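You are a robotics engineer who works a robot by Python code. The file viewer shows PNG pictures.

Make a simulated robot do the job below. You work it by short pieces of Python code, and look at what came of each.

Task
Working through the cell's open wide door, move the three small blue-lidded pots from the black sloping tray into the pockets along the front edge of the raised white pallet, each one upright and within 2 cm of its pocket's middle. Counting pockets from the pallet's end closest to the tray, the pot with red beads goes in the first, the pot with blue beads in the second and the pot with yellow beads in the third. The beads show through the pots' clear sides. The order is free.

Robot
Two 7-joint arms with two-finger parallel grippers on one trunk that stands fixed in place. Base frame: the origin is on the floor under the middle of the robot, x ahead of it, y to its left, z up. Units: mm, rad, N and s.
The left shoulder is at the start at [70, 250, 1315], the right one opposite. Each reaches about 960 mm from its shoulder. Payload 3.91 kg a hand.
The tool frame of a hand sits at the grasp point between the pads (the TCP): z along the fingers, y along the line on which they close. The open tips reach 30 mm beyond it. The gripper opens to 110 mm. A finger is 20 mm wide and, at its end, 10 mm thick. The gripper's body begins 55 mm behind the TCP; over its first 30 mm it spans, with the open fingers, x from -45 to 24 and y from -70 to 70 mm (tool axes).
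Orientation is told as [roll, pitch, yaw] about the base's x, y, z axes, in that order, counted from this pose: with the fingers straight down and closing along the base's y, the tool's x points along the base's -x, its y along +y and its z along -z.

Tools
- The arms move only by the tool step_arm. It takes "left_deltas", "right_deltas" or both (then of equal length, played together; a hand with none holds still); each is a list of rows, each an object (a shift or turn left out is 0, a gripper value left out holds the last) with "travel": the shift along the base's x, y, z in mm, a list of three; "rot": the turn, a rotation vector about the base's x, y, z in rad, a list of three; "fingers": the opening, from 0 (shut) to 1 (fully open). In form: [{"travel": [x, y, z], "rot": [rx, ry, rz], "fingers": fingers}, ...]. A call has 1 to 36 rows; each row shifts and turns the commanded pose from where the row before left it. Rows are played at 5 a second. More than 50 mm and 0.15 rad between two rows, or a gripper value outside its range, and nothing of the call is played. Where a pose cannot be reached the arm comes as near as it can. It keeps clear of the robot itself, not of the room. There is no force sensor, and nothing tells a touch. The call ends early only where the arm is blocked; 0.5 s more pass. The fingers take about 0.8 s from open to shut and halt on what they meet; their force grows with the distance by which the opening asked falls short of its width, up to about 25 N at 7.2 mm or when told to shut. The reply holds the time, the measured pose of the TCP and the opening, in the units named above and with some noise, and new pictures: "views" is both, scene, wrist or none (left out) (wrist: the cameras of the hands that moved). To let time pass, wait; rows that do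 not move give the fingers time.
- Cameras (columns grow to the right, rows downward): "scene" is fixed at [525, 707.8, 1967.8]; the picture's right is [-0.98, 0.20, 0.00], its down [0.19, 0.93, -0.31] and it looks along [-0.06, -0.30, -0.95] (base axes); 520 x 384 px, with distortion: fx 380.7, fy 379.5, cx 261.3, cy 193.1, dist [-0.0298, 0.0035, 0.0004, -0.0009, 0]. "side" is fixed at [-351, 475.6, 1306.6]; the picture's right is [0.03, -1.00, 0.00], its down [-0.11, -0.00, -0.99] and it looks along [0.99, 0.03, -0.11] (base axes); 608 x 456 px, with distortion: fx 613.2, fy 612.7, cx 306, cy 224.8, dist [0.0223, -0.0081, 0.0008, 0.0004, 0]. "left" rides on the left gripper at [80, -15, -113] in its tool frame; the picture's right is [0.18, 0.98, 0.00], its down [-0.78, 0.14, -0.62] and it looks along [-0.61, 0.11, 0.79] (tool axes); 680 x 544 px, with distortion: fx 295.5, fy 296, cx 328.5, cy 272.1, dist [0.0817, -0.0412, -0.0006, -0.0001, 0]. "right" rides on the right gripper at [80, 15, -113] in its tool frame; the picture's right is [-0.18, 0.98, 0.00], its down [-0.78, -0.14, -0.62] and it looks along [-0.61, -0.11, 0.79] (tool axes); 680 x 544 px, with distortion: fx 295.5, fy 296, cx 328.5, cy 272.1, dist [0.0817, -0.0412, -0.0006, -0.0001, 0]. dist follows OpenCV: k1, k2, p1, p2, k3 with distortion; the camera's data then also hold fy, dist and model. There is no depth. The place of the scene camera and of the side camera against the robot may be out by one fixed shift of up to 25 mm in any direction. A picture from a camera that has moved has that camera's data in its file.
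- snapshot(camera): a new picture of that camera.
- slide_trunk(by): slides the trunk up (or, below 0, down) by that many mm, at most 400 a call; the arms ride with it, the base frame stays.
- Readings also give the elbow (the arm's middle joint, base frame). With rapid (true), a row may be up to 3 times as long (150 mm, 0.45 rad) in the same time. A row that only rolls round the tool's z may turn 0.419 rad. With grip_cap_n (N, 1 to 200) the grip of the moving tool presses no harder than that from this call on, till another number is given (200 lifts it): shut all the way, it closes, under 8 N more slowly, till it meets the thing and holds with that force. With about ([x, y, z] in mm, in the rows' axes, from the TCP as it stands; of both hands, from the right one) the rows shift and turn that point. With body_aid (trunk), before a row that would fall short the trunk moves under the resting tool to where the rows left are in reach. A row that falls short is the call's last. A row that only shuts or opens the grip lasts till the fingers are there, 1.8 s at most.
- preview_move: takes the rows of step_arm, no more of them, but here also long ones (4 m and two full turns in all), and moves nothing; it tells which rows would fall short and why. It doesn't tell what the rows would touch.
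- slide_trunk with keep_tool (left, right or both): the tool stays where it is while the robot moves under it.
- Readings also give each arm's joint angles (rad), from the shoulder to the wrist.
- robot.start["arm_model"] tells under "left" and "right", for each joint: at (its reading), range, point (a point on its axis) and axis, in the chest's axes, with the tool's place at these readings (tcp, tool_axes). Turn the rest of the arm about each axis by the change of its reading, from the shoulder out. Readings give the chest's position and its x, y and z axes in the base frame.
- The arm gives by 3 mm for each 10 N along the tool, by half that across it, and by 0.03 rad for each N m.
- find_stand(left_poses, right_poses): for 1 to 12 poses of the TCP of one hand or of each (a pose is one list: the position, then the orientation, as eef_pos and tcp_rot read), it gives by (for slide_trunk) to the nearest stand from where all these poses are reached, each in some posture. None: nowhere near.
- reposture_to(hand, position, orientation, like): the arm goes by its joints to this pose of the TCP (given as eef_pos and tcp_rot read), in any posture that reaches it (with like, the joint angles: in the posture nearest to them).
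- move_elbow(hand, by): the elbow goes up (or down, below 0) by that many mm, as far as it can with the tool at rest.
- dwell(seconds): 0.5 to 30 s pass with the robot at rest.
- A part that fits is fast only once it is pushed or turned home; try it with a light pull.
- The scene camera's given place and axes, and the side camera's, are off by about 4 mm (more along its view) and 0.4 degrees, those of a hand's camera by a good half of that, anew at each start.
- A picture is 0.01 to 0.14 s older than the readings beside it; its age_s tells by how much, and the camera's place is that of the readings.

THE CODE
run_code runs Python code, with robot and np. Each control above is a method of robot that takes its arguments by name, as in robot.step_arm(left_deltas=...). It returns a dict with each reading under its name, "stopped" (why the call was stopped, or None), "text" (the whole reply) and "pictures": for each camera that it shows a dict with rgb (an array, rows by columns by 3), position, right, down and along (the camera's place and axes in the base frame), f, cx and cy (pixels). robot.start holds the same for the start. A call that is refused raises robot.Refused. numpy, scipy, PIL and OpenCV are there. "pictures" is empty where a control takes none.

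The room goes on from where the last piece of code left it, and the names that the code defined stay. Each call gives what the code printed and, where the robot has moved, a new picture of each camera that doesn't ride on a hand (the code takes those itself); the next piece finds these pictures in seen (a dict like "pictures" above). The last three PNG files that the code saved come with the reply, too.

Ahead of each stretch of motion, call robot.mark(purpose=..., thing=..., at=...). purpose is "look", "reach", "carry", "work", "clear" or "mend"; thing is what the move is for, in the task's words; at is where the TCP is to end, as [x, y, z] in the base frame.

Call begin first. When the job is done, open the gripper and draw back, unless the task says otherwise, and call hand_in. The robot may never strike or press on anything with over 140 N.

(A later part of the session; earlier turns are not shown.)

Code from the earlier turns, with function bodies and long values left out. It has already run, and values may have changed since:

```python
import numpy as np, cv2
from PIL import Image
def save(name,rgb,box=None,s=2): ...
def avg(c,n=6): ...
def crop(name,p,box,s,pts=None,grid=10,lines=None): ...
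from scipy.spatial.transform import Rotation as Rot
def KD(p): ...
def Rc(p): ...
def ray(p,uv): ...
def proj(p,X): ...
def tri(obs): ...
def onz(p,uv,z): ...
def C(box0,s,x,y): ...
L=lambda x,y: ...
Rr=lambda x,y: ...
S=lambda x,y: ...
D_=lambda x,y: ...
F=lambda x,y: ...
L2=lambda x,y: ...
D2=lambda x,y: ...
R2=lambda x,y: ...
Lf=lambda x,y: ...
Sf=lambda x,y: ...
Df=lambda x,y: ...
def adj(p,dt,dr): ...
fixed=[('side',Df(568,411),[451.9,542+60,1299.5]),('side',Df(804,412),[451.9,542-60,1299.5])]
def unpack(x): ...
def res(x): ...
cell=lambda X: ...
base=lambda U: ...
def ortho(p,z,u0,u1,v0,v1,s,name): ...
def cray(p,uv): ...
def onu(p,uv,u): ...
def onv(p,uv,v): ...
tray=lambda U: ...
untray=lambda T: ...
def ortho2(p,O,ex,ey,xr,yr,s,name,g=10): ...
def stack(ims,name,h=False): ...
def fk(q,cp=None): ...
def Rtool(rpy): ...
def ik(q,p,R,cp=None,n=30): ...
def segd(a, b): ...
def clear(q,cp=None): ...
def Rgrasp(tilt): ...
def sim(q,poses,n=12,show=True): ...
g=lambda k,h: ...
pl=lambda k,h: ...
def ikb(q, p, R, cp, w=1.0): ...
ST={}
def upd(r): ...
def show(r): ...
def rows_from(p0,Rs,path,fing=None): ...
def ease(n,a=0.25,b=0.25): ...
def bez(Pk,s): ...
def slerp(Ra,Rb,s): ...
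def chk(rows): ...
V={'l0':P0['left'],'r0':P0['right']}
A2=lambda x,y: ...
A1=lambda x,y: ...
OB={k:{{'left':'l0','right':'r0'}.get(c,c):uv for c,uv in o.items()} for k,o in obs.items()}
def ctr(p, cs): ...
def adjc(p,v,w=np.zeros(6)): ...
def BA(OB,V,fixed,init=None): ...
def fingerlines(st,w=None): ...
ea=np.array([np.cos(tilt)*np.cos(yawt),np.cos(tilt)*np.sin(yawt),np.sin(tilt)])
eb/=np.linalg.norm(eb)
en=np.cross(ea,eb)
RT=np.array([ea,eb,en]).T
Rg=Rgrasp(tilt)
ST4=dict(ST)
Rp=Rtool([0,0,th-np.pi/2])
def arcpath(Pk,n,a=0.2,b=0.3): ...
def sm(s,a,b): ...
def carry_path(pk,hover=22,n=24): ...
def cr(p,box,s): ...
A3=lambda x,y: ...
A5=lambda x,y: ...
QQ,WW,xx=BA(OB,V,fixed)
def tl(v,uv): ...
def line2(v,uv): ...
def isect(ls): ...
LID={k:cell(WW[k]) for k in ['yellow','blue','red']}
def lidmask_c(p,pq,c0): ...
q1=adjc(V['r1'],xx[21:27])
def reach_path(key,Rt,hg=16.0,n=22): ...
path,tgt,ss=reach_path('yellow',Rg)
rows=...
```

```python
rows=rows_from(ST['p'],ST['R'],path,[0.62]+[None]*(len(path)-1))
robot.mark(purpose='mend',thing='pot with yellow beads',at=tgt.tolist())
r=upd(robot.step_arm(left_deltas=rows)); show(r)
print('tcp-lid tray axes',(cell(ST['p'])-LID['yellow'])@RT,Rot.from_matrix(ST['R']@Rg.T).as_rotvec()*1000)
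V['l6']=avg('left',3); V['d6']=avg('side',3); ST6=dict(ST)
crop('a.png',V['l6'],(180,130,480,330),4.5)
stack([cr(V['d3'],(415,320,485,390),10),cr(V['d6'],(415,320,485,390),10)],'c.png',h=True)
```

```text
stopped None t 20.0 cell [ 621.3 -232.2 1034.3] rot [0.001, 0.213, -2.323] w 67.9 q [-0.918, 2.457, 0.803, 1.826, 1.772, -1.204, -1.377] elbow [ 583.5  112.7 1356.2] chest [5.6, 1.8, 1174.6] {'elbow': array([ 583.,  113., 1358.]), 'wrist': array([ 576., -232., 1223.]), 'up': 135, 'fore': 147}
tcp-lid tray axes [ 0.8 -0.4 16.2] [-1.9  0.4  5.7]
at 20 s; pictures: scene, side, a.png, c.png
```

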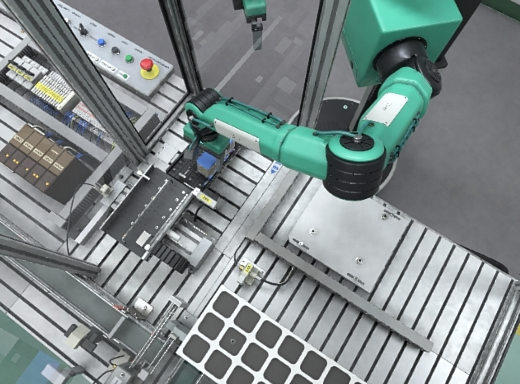

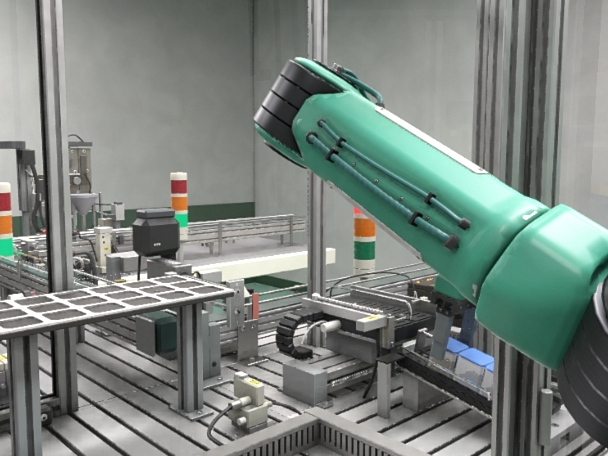

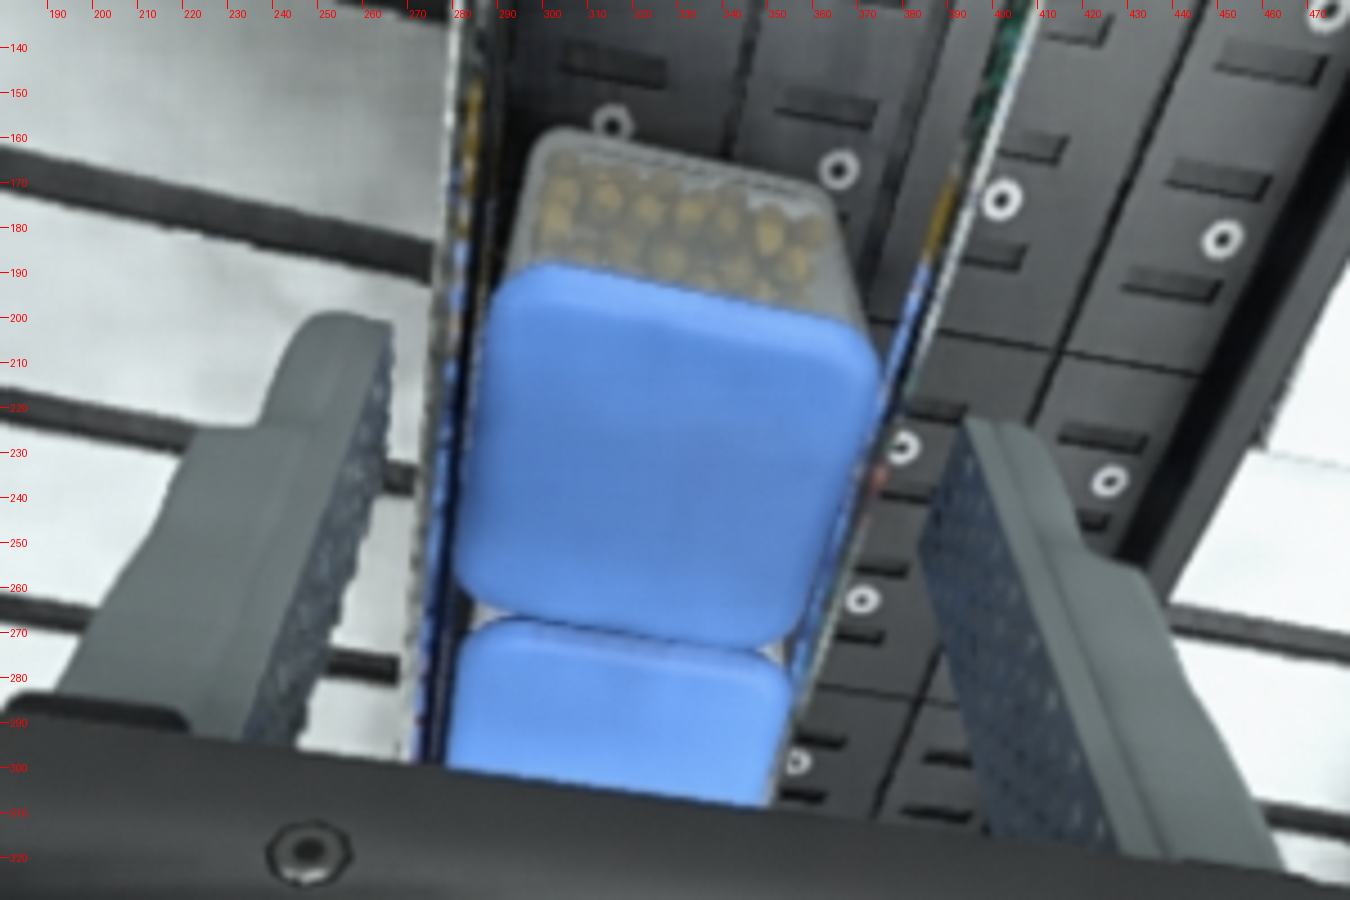

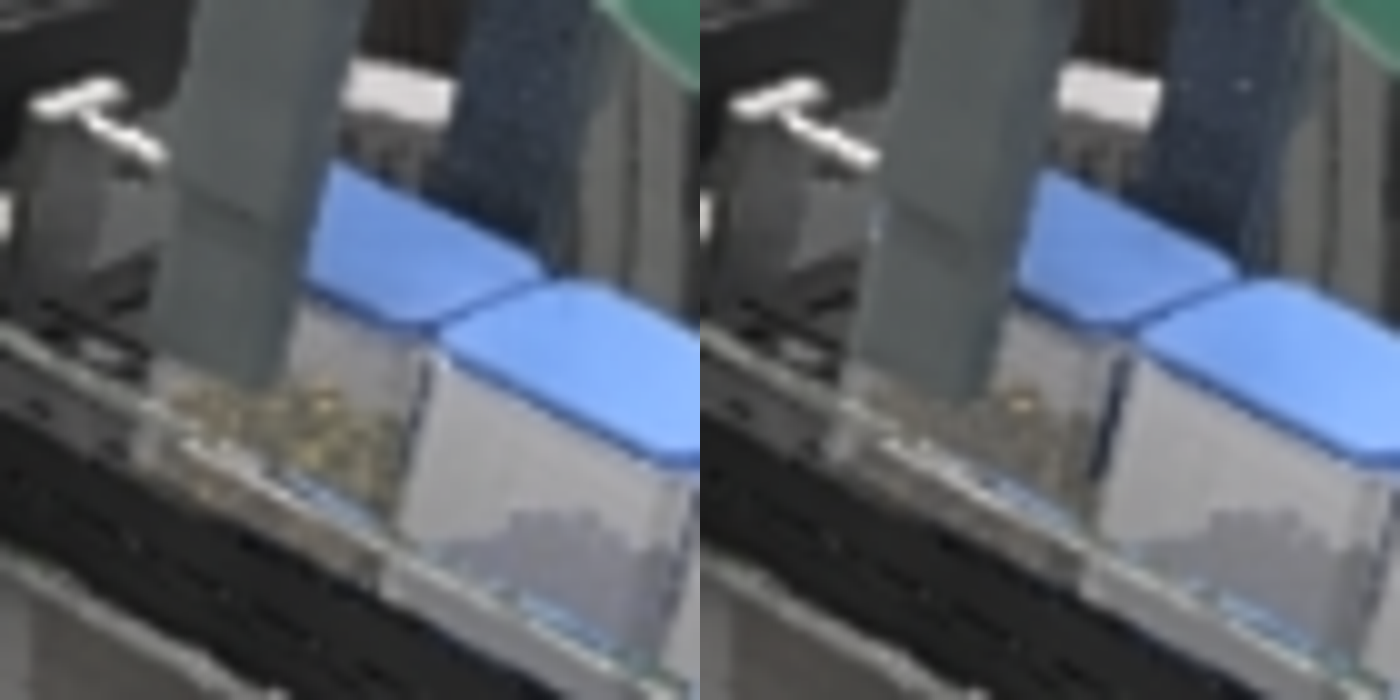

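```python
r=upd(robot.step_arm(left_deltas=[{'fingers':0.0}])); show(r)
V['l7']=avg('left',2); V['d7']=avg('side',2); ST7=dict(ST)
print('tcp-lid tray axes',(cell(ST['p'])-LID['yellow'])@RT)
if 40<ST['w']<46:
    robot.mark(purpose='carry',thing='pot with yellow beads',at=(WW['p31']+[0,0,63]).tolist())
    d=base(en*0.6+np.array([0,0,0.4]))
    r=upd(robot.step_arm(left_deltas=[{'travel':(d*s).tolist(),'fingers':0.0} for s in (4,8,8)])); show(r)
    V['l8']=avg('left',2); V['d8']=avg('side',2); ST8=dict(ST)
    stack([cr(V['l7'],(240,140,420,310),4),cr(V['l8'],(240,140,420,310),4)],'a.png',h=True)
    stack([cr(V['d7'],(415,305,485,390),10),cr(V['d8'],(415,305,485,390),10)],'c.png',h=True)
```

```text
stopped None t 21.8 cell [ 619.9 -232.1 1033.3] rot [0.003, 0.212, -2.321] w 43.0 q [-0.918, 2.454, 0.803, 1.827, 1.772, -1.201, -1.381] elbow [ 583.2  118.3 1356. ] chest [5.4, 1.7, 1174.7] {'elbow': array([ 583.,  114., 1357.]), 'wrist': array([ 577., -231., 1223.]), 'up': 135, 'fore': 148}
tcp-lid tray axes [-0.8 -0.2 15.5]
stopped None t 22.9 cell [ 618.1 -232.9 1054.2] rot [0.003, 0.21, -2.322] w 43.0 q [-0.888, 2.454, 0.815, 1.824, 1.801, -1.23, -1.395] elbow [ 577.7  119.  1364.2] chest [5.4, 1.8, 1174.6] {'elbow': array([ 579.,  118., 1365.]), 'wrist': array([ 574., -231., 1242.]), 'up': 138, 'fore': 145}
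at 23 s; pictures: scene, side, a.png, c.png
```

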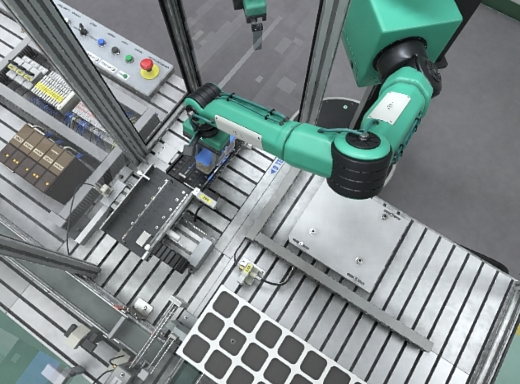

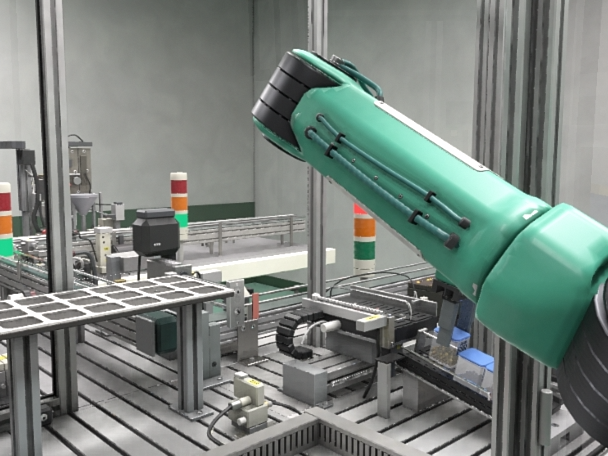

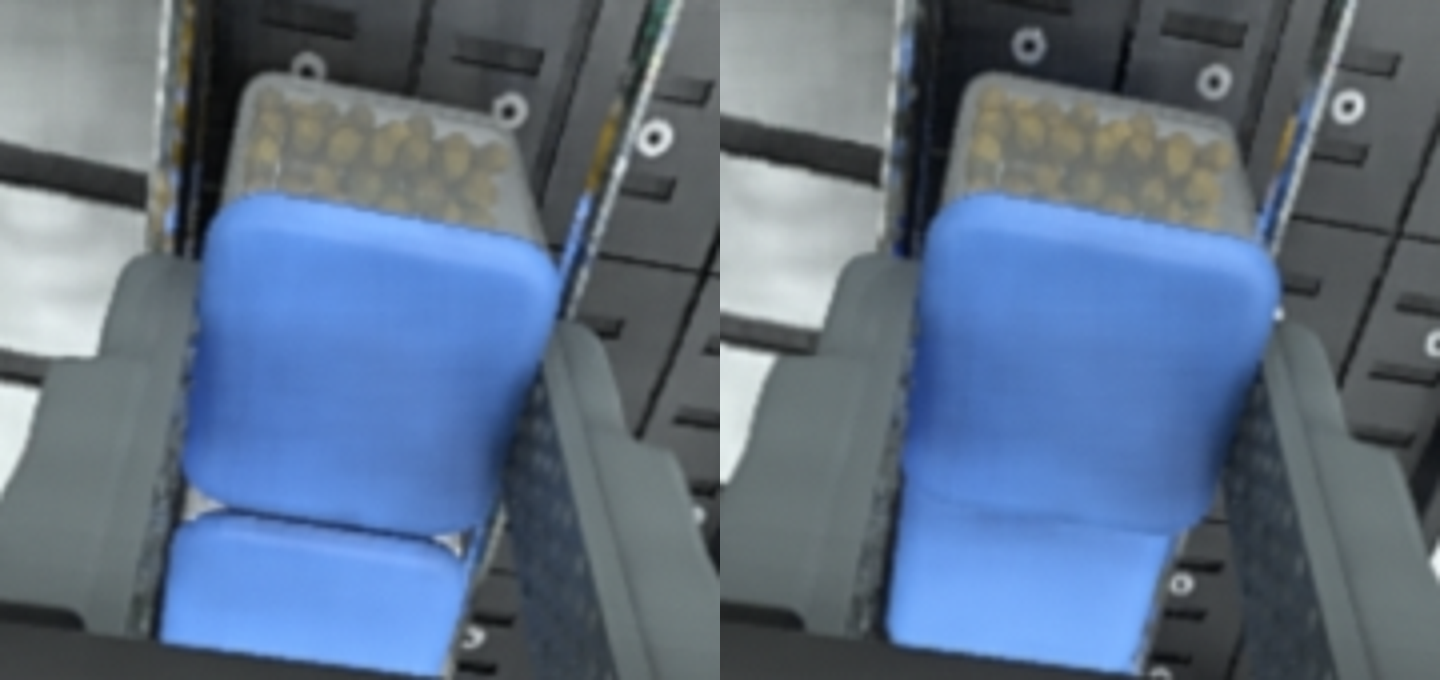

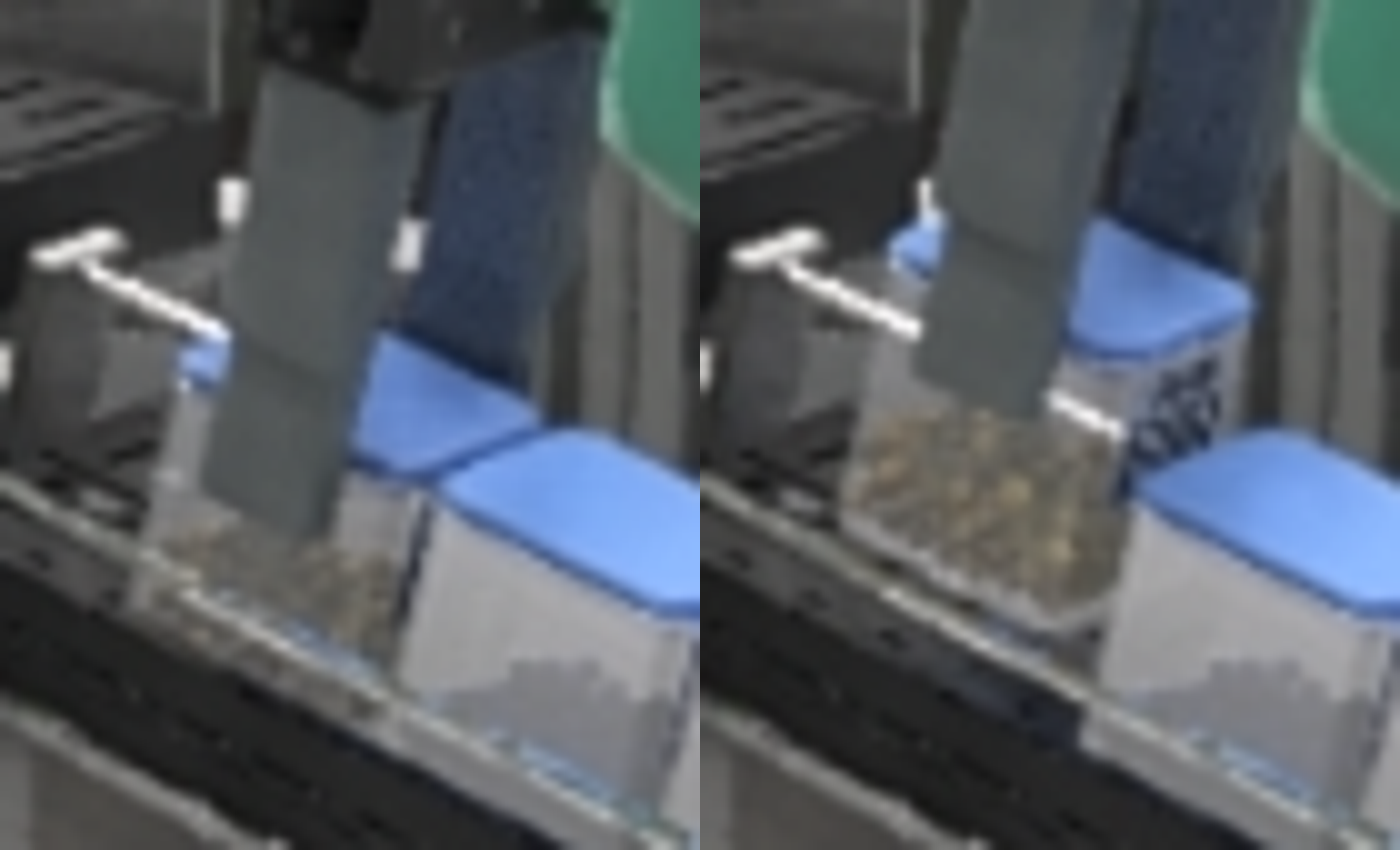

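```python
r=upd(robot.step_arm(left_deltas=[{'travel':[0,0,z],'fingers':0.0} for z in (8,15,17,10)])); show(r)
V['l9']=avg('left',2); V['d9']=avg('side',3); ST9=dict(ST)
stack([cr(V['l8'],(240,140,420,310),4),cr(V['l9'],(240,140,420,310),4)],'a.png',h=True)
def potlines(st,off=(0,0,15.5),H=49,hw=22):
    Ls=[]
    for z in (0,H):
        Ls.append([st['p']+st['R']@(np.array(off)+[x,y,z]) for x,y in [(-hw,-hw),(hw,-hw),(hw,hw),(-hw,hw),(-hw,-hw)]])
    return Ls
crop('b.png',V['d9'],(410,280,500,380),10,lines=[proj(QQ['side'],l) for l in potlines(ST9)])
```

```text
stopped None t 24.0 cell [ 617.  -231.7 1103.8] rot [0.005, 0.21, -2.322] w 43.0 q [-0.817, 2.452, 0.845, 1.794, 1.873, -1.309, -1.445] elbow [ 567.6  128.7 1384.1] chest [5.4, 1.8, 1174.6] {'elbow': array([ 569.,  129., 1383.]), 'wrist': array([ 575., -231., 1292.]), 'up': 144, 'fore': 139}
at 24 s; pictures: scene, side, a.png, b.png
```

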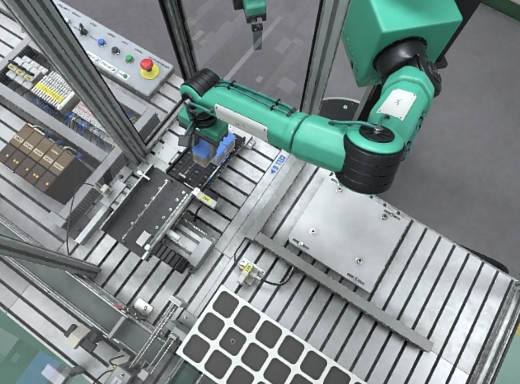

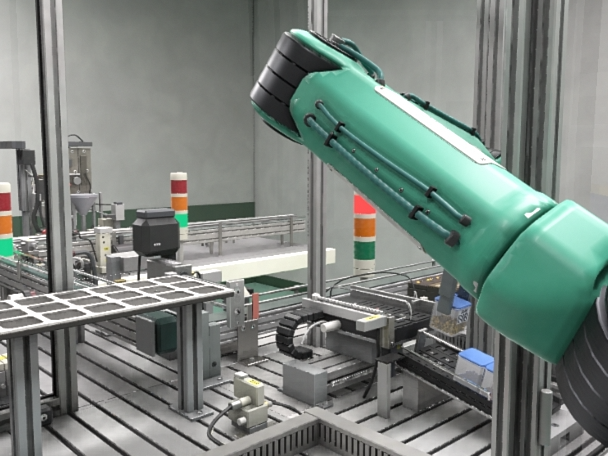

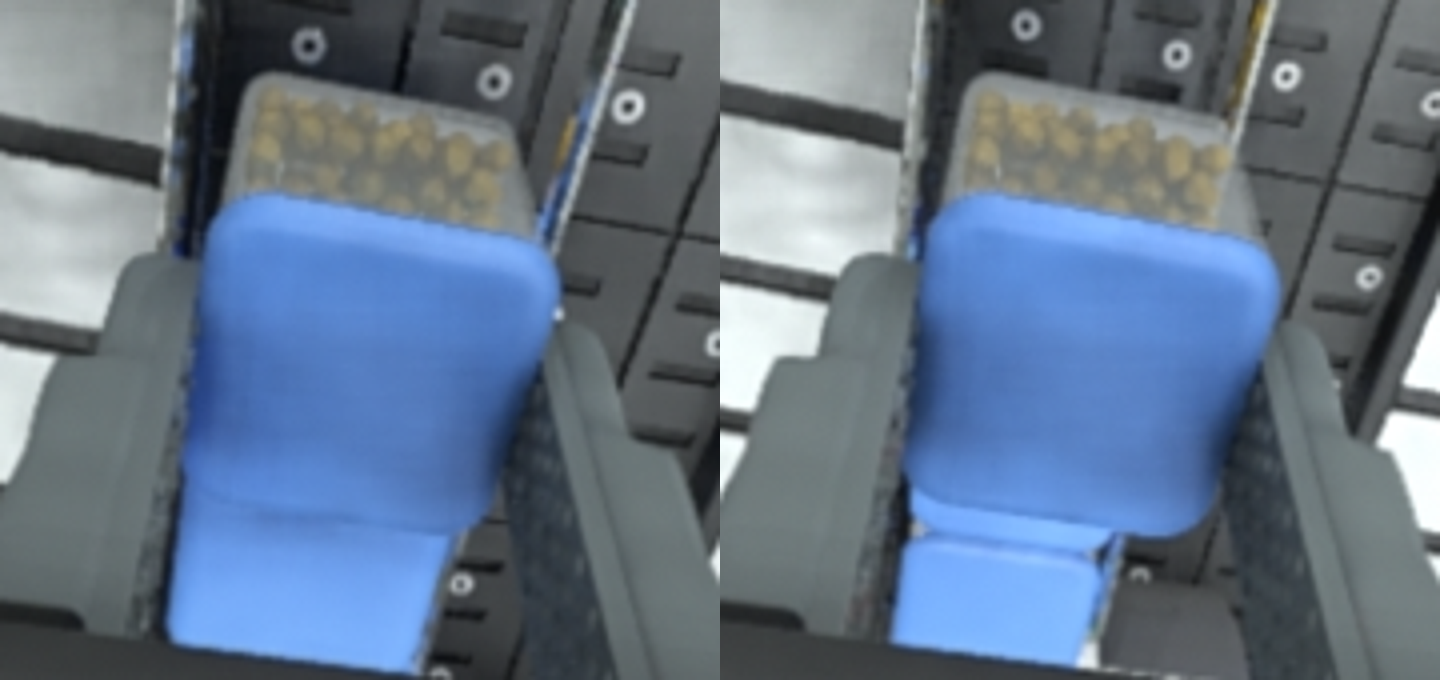

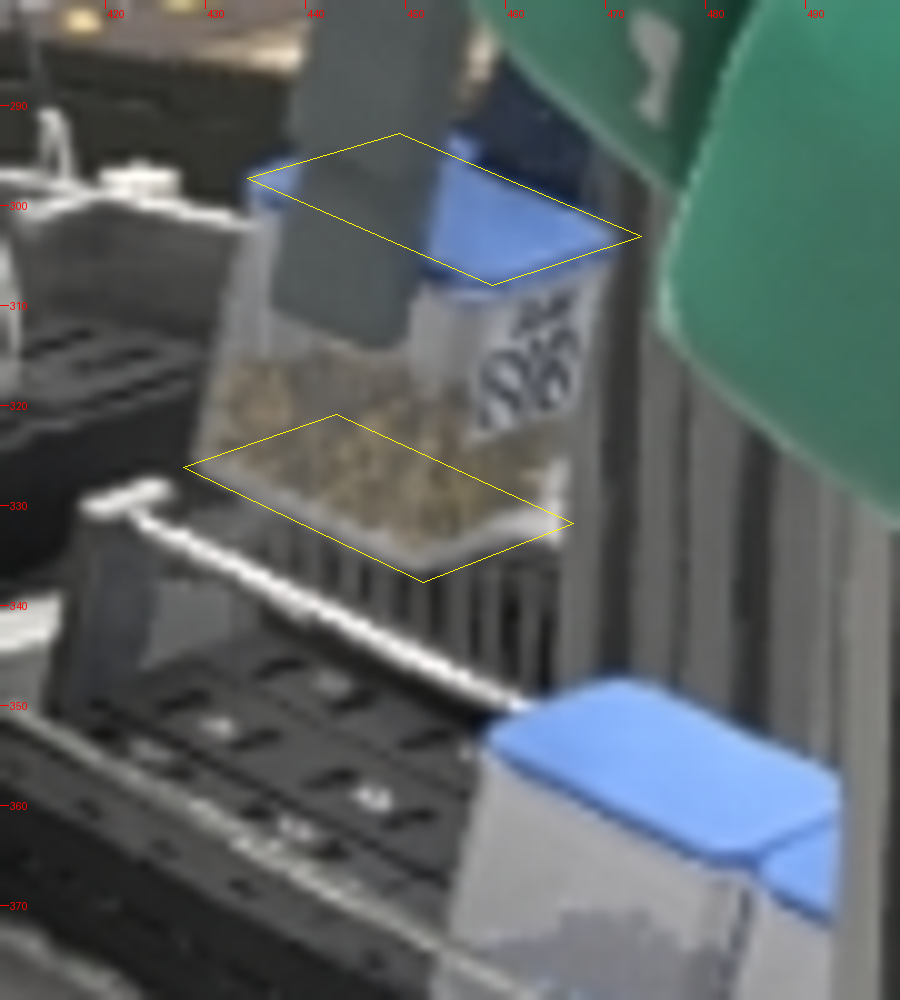

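```python
PK={k:np.array([904.3,cell(WW[k])[1],1098.6]) for k in ['p11','p21','p31']}
c0=cell(ST['p']); ce=PK['p31']+[0,0,64+16]
Pk=[c0,c0+[0,0,110],np.array([650,-180,1205]),np.r_[ce[0]-20,ce[1]-25,1225],ce]
X,ss,Ln=arcpath(Pk,22,0.25,0.3)
path=[(base(x),slerp(ST['R'],Rp,sm(s,0.02,0.95))) for x,s in zip(X,ss)]; pe=base(ce)
print(np.array([cell(p+R@[0,0,65]) for p,R in path[::2]]))
rows=rows_from(ST['p'],ST['R'],path,[0.0]*len(path)); print(chk(rows))
r=upd(robot.step_arm(left_deltas=rows)); show(r)
print('err',cell(ST['p']-pe),Rot.from_matrix(ST['R']@Rp.T).as_rotvec()*1000)
V['l10']=avg('left',3); V['d10']=avg('side',4); ST10=dict(ST)
he=xx[15:21]
def pocketlines(k,z=1098.6,hw=23.5):
    return [base(np.r_[PK[k][:2],z]+[x,y,0]) for x,y in [(-hw,-hw),(hw,-hw),(hw,hw),(-hw,hw),(-hw,-hw)]]
q=adjc(V['l10'],he)
crop('a.png',V['l10'],(220,30,460,310),4.5,grid=20,lines=[proj(q,l) for l in potlines(ST10)+[pocketlines('p31')]])
crop('b.png',V['d10'],(90,230,200,320),11,lines=[proj(QQ['side'],l) for l in potlines(ST10)+[pocketlines('p31')]])
```

```text
[[ 630.6 -231.5 1045.7]
 [ 632.2 -228.4 1073.7]
 [ 649.2 -202.6 1113. ]
 [ 683.4 -153.  1132.1]
 [ 719.2 -101.7 1139.4]
 [ 755.3  -50.8 1142.3]
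 [ 791.7   -0.4 1142.5]
 [ 828.6   49.3 1140.2]
 [ 864.1   96.2 1134.8]
 [ 889.3  129.  1126.7]
 [ 902.4  145.8 1116.9]]
(22, np.float64(31.9), np.float64(0.124))
stopped None t 29.2 cell [ 907.   148.8 1178.4] rot [-0.004, 0.008, -0.794] w 43.0 q [-0.623, 2.035, 0.562, 0.949, 1.934, -1.7, -1.129] elbow [ 562.4  291.5 1315.4] chest [4.2, 2.5, 1174.4] {'elbow': array([ 563.,  291., 1318.]), 'wrist': array([ 901.,  149., 1371.]), 'up': 200, 'fore': 333}
err [ 2.7  0.6 -0.2] [ 2.9  8.5 -6.2]
at 29 s; pictures: scene, side, a.png, b.png
```

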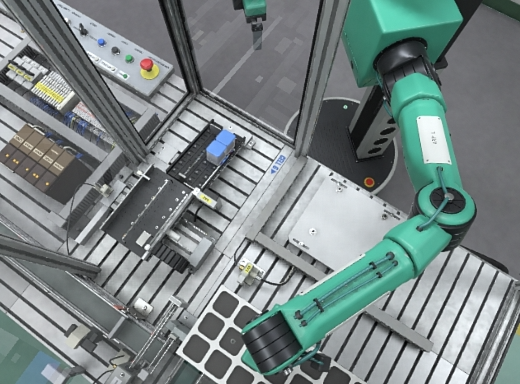

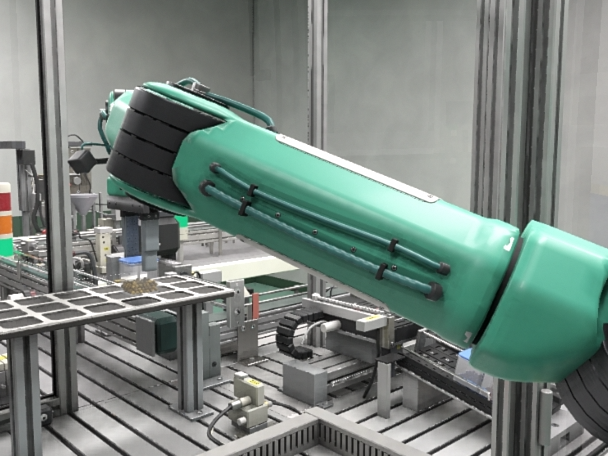

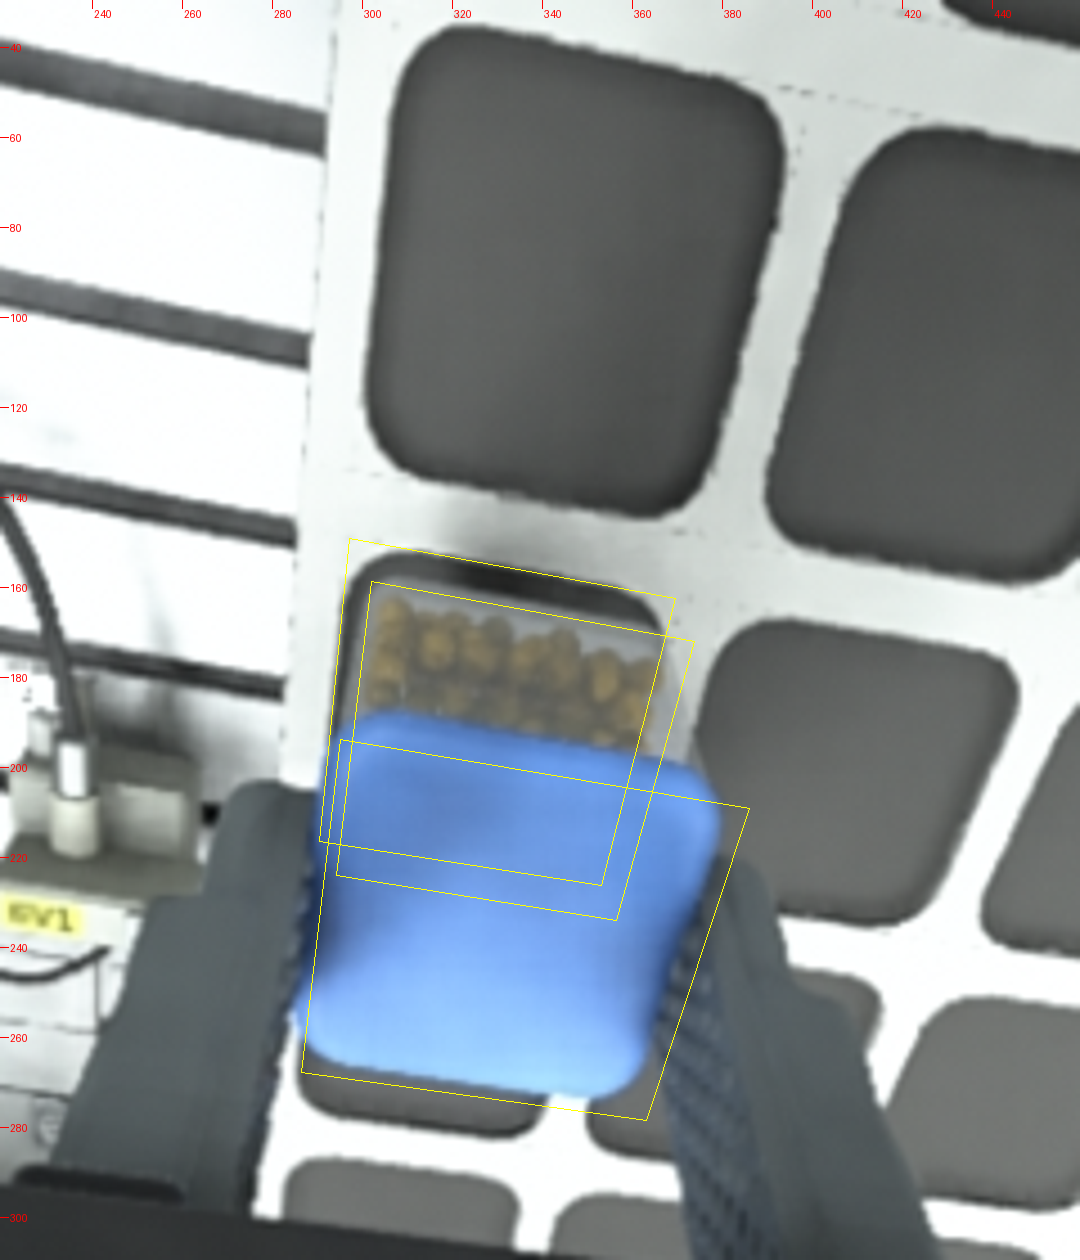

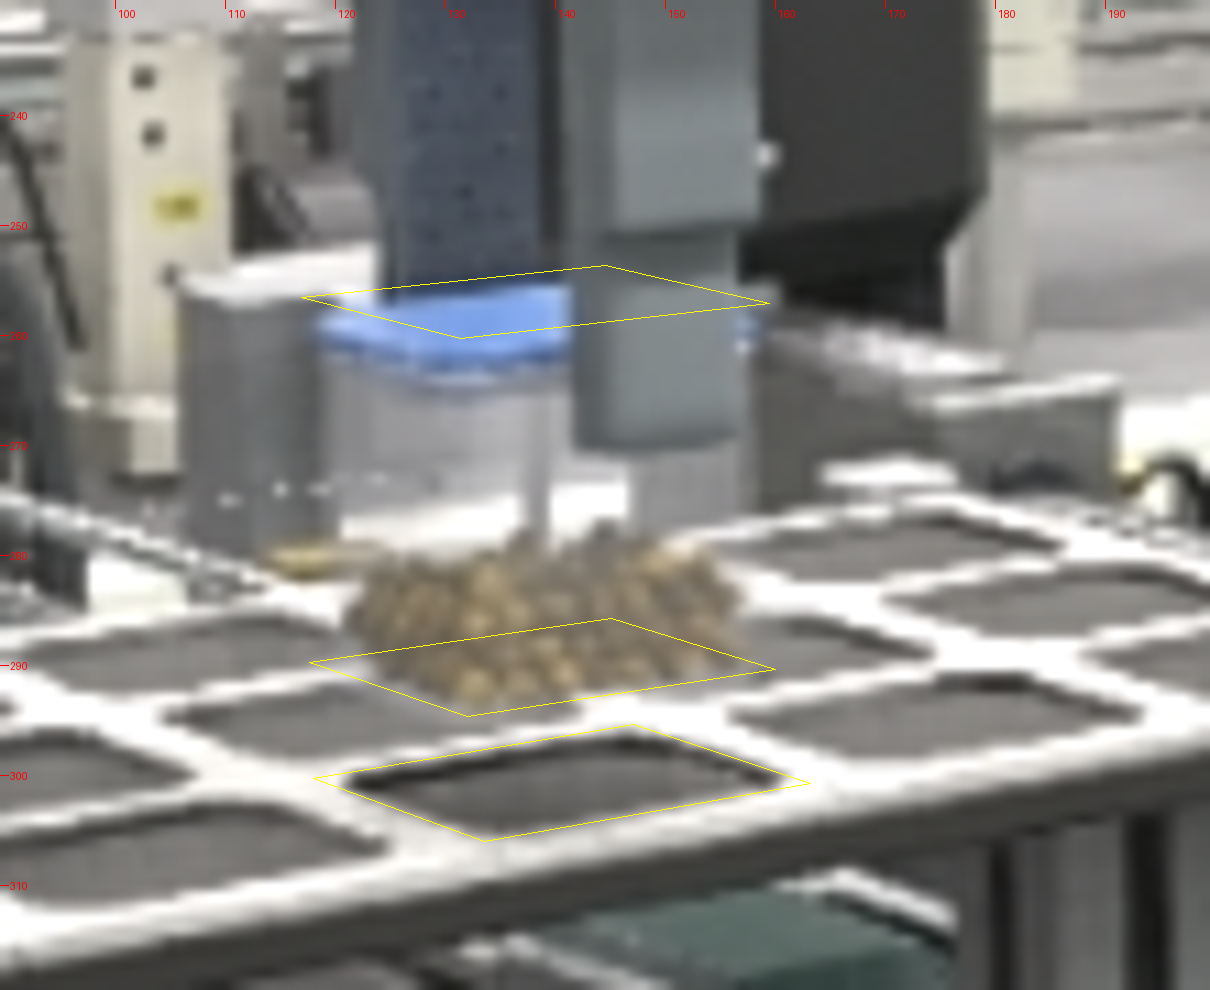

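```python
eu,ev=np.array([1.,0,0]),np.array([0,1.,0])
def relview(p,st,k,name):
    q=adjc(p,he); zt=st['p'][2]
    ims=[ortho2(q,np.r_[PK[k][:2],z],eu,ev,(-35,35),(-35,90),7,None,g=5) for z in (1098.6,zt-64.5,zt-18)]
    stack(ims,name,h=True)
relview(V['l10'],ST10,'p31','a.png')
```

```text
at 29 s; pictures: a.png
```

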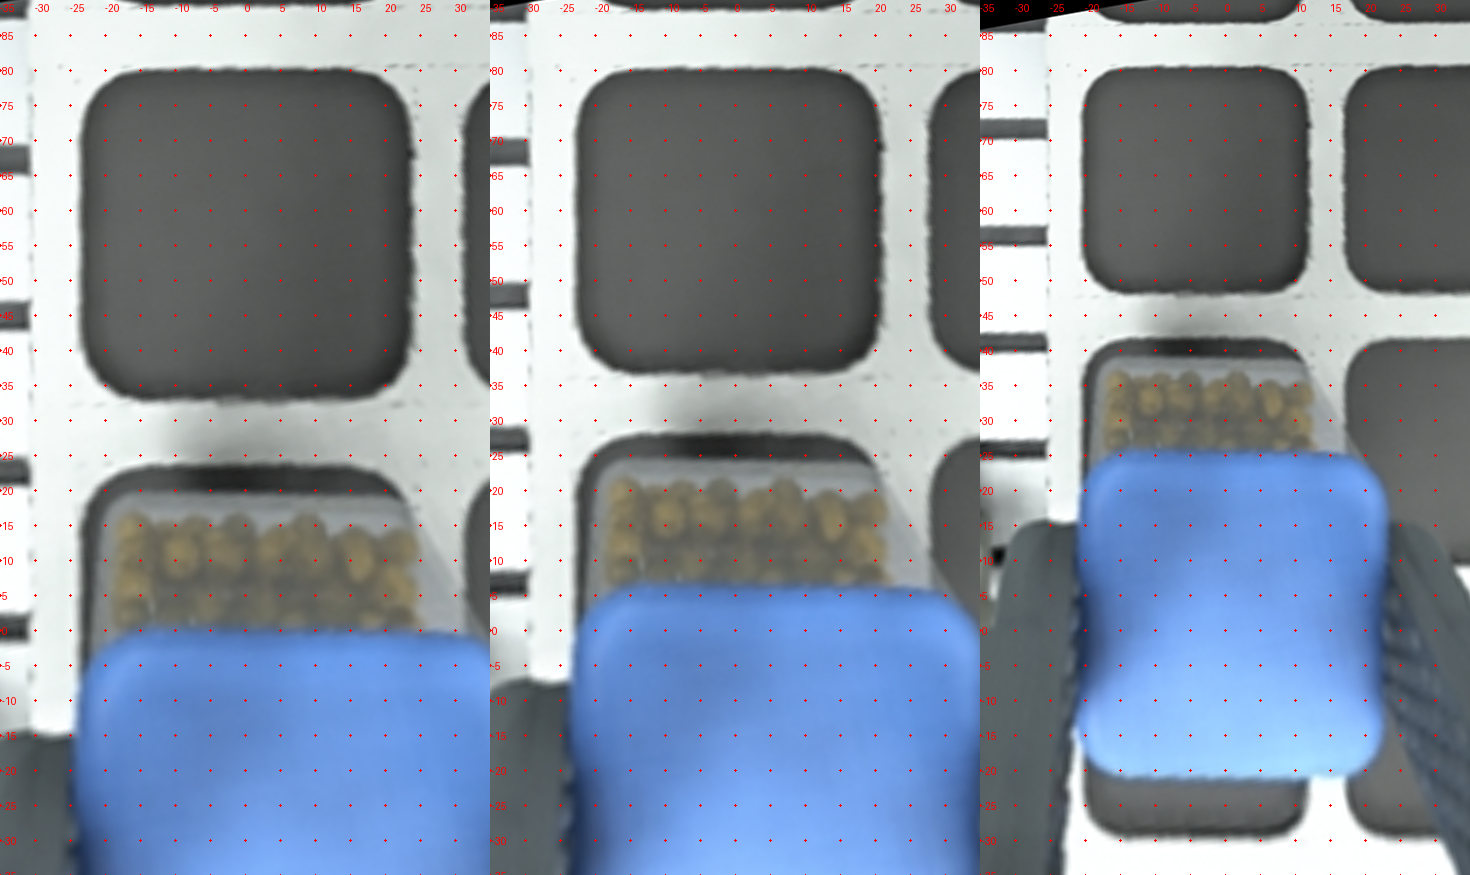

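```python
d=base([-1.0,-1.5,0]); rot=np.array([0,-0.003,0.003])
r=upd(robot.step_arm(left_deltas=[{'travel':(d*0.7+[0,0,-7]).tolist(),'rot':rot.tolist()},{'travel':(d*0.3+[0,0,-4.5]).tolist()},{'travel':[0,0,-2]}])); show(r)
V['l11']=avg('left',3); V['d11']=avg('side',4); ST11=dict(ST)
relview(V['l11'],ST11,'p31','a.png')
crop('b.png',V['d11'],(100,245,190,320),13)
```

```text
stopped None t 30.2 cell [ 904.5  146.9 1166. ] rot [0.001, 0.002, -0.783] w 43.0 q [-0.621, 2.016, 0.559, 0.983, 1.93, -1.674, -1.101] elbow [ 562.3  296.6 1313.6] chest [4.2, 2.4, 1174.4] {'elbow': array([ 562.,  296., 1313.]), 'wrist': array([ 899.,  148., 1360.]), 'up': 201, 'fore': 338}
at 30 s; pictures: scene, side, a.png, b.png
```

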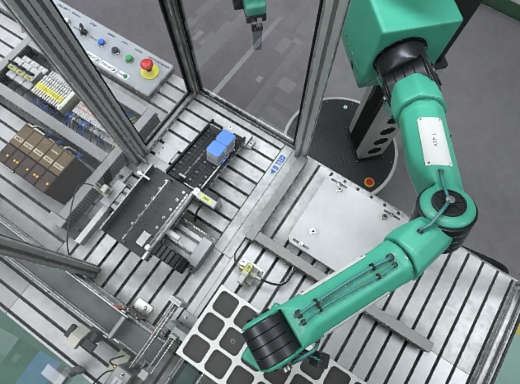

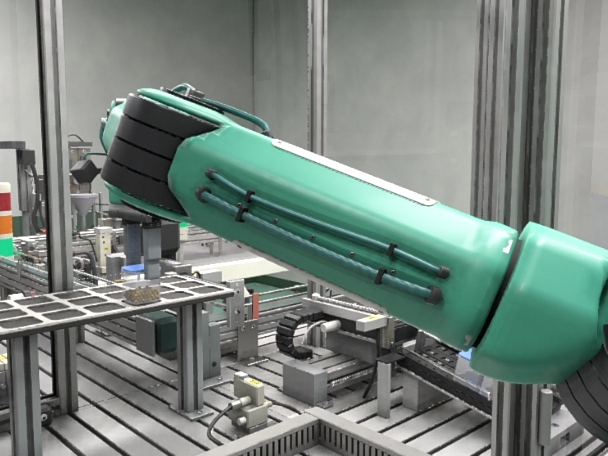

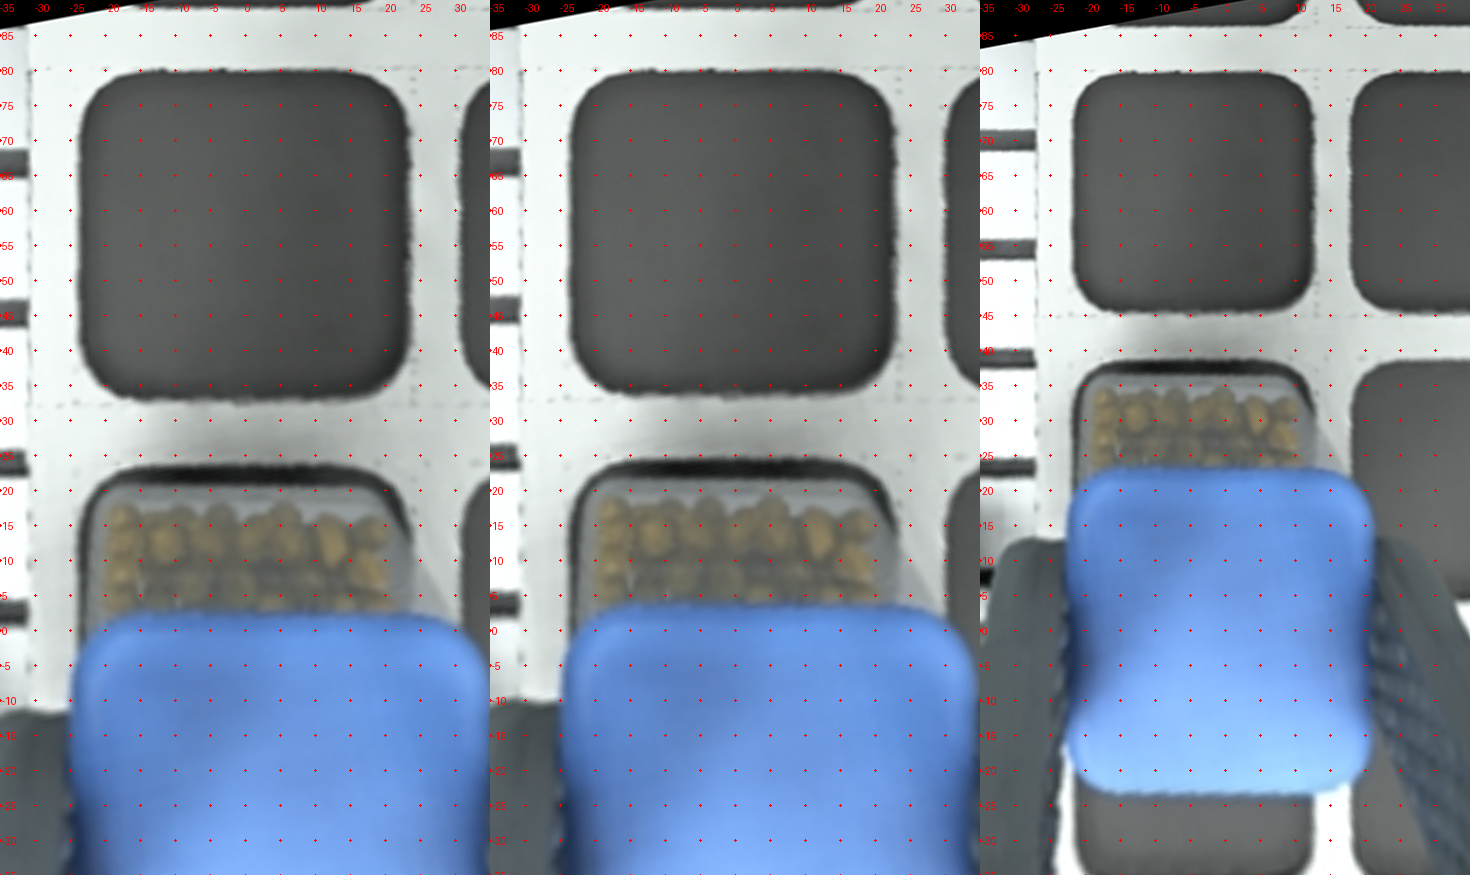

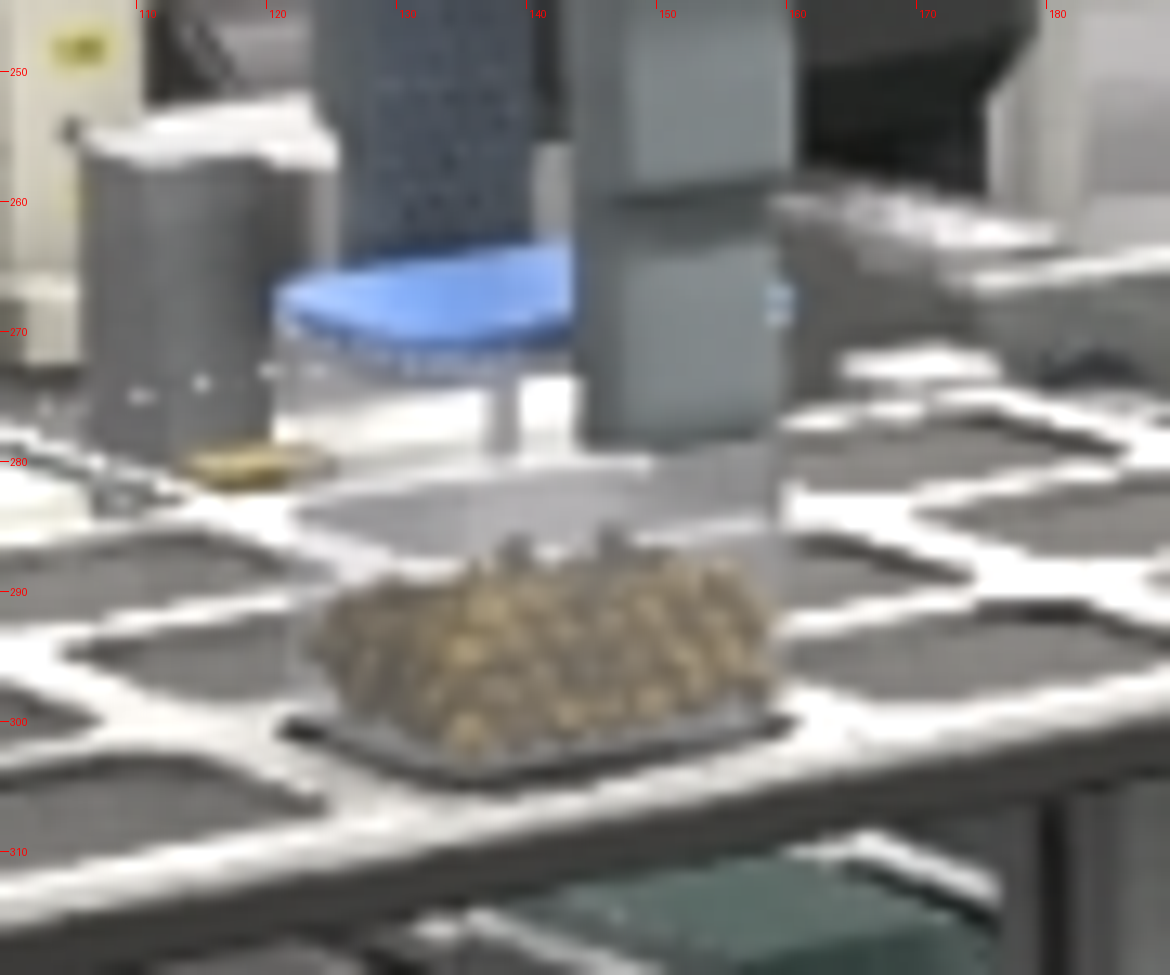

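```python
d=base([0.3,0.6,0])
r=upd(robot.step_arm(left_deltas=[{'travel':(d+[0,0,-3]).tolist()},{'travel':[0,0,-2.5]}])); show(r)
V['l12']=avg('left',3); V['d12']=avg('side',4); ST12=dict(ST)
relview(V['l12'],ST12,'p31','a.png')
stack([cr(V['d11'],(110,250,175,315),11),cr(V['d12'],(110,250,175,315),11)],'c.png',h=True)
```

```text
stopped None t 31.0 cell [ 903.8  147.4 1162.2] rot [0.003, 0.002, -0.785] w 43.0 q [-0.625, 2.011, 0.559, 0.99, 1.925, -1.667, -1.1] elbow [ 561.8  296.4 1308.8] chest [4.6, 1.3, 1174.4] {'elbow': array([ 562.,  296., 1311.]), 'wrist': array([ 898.,  147., 1355.]), 'up': 200, 'fore': 338}
at 31 s; pictures: scene, side, a.png, c.png
```

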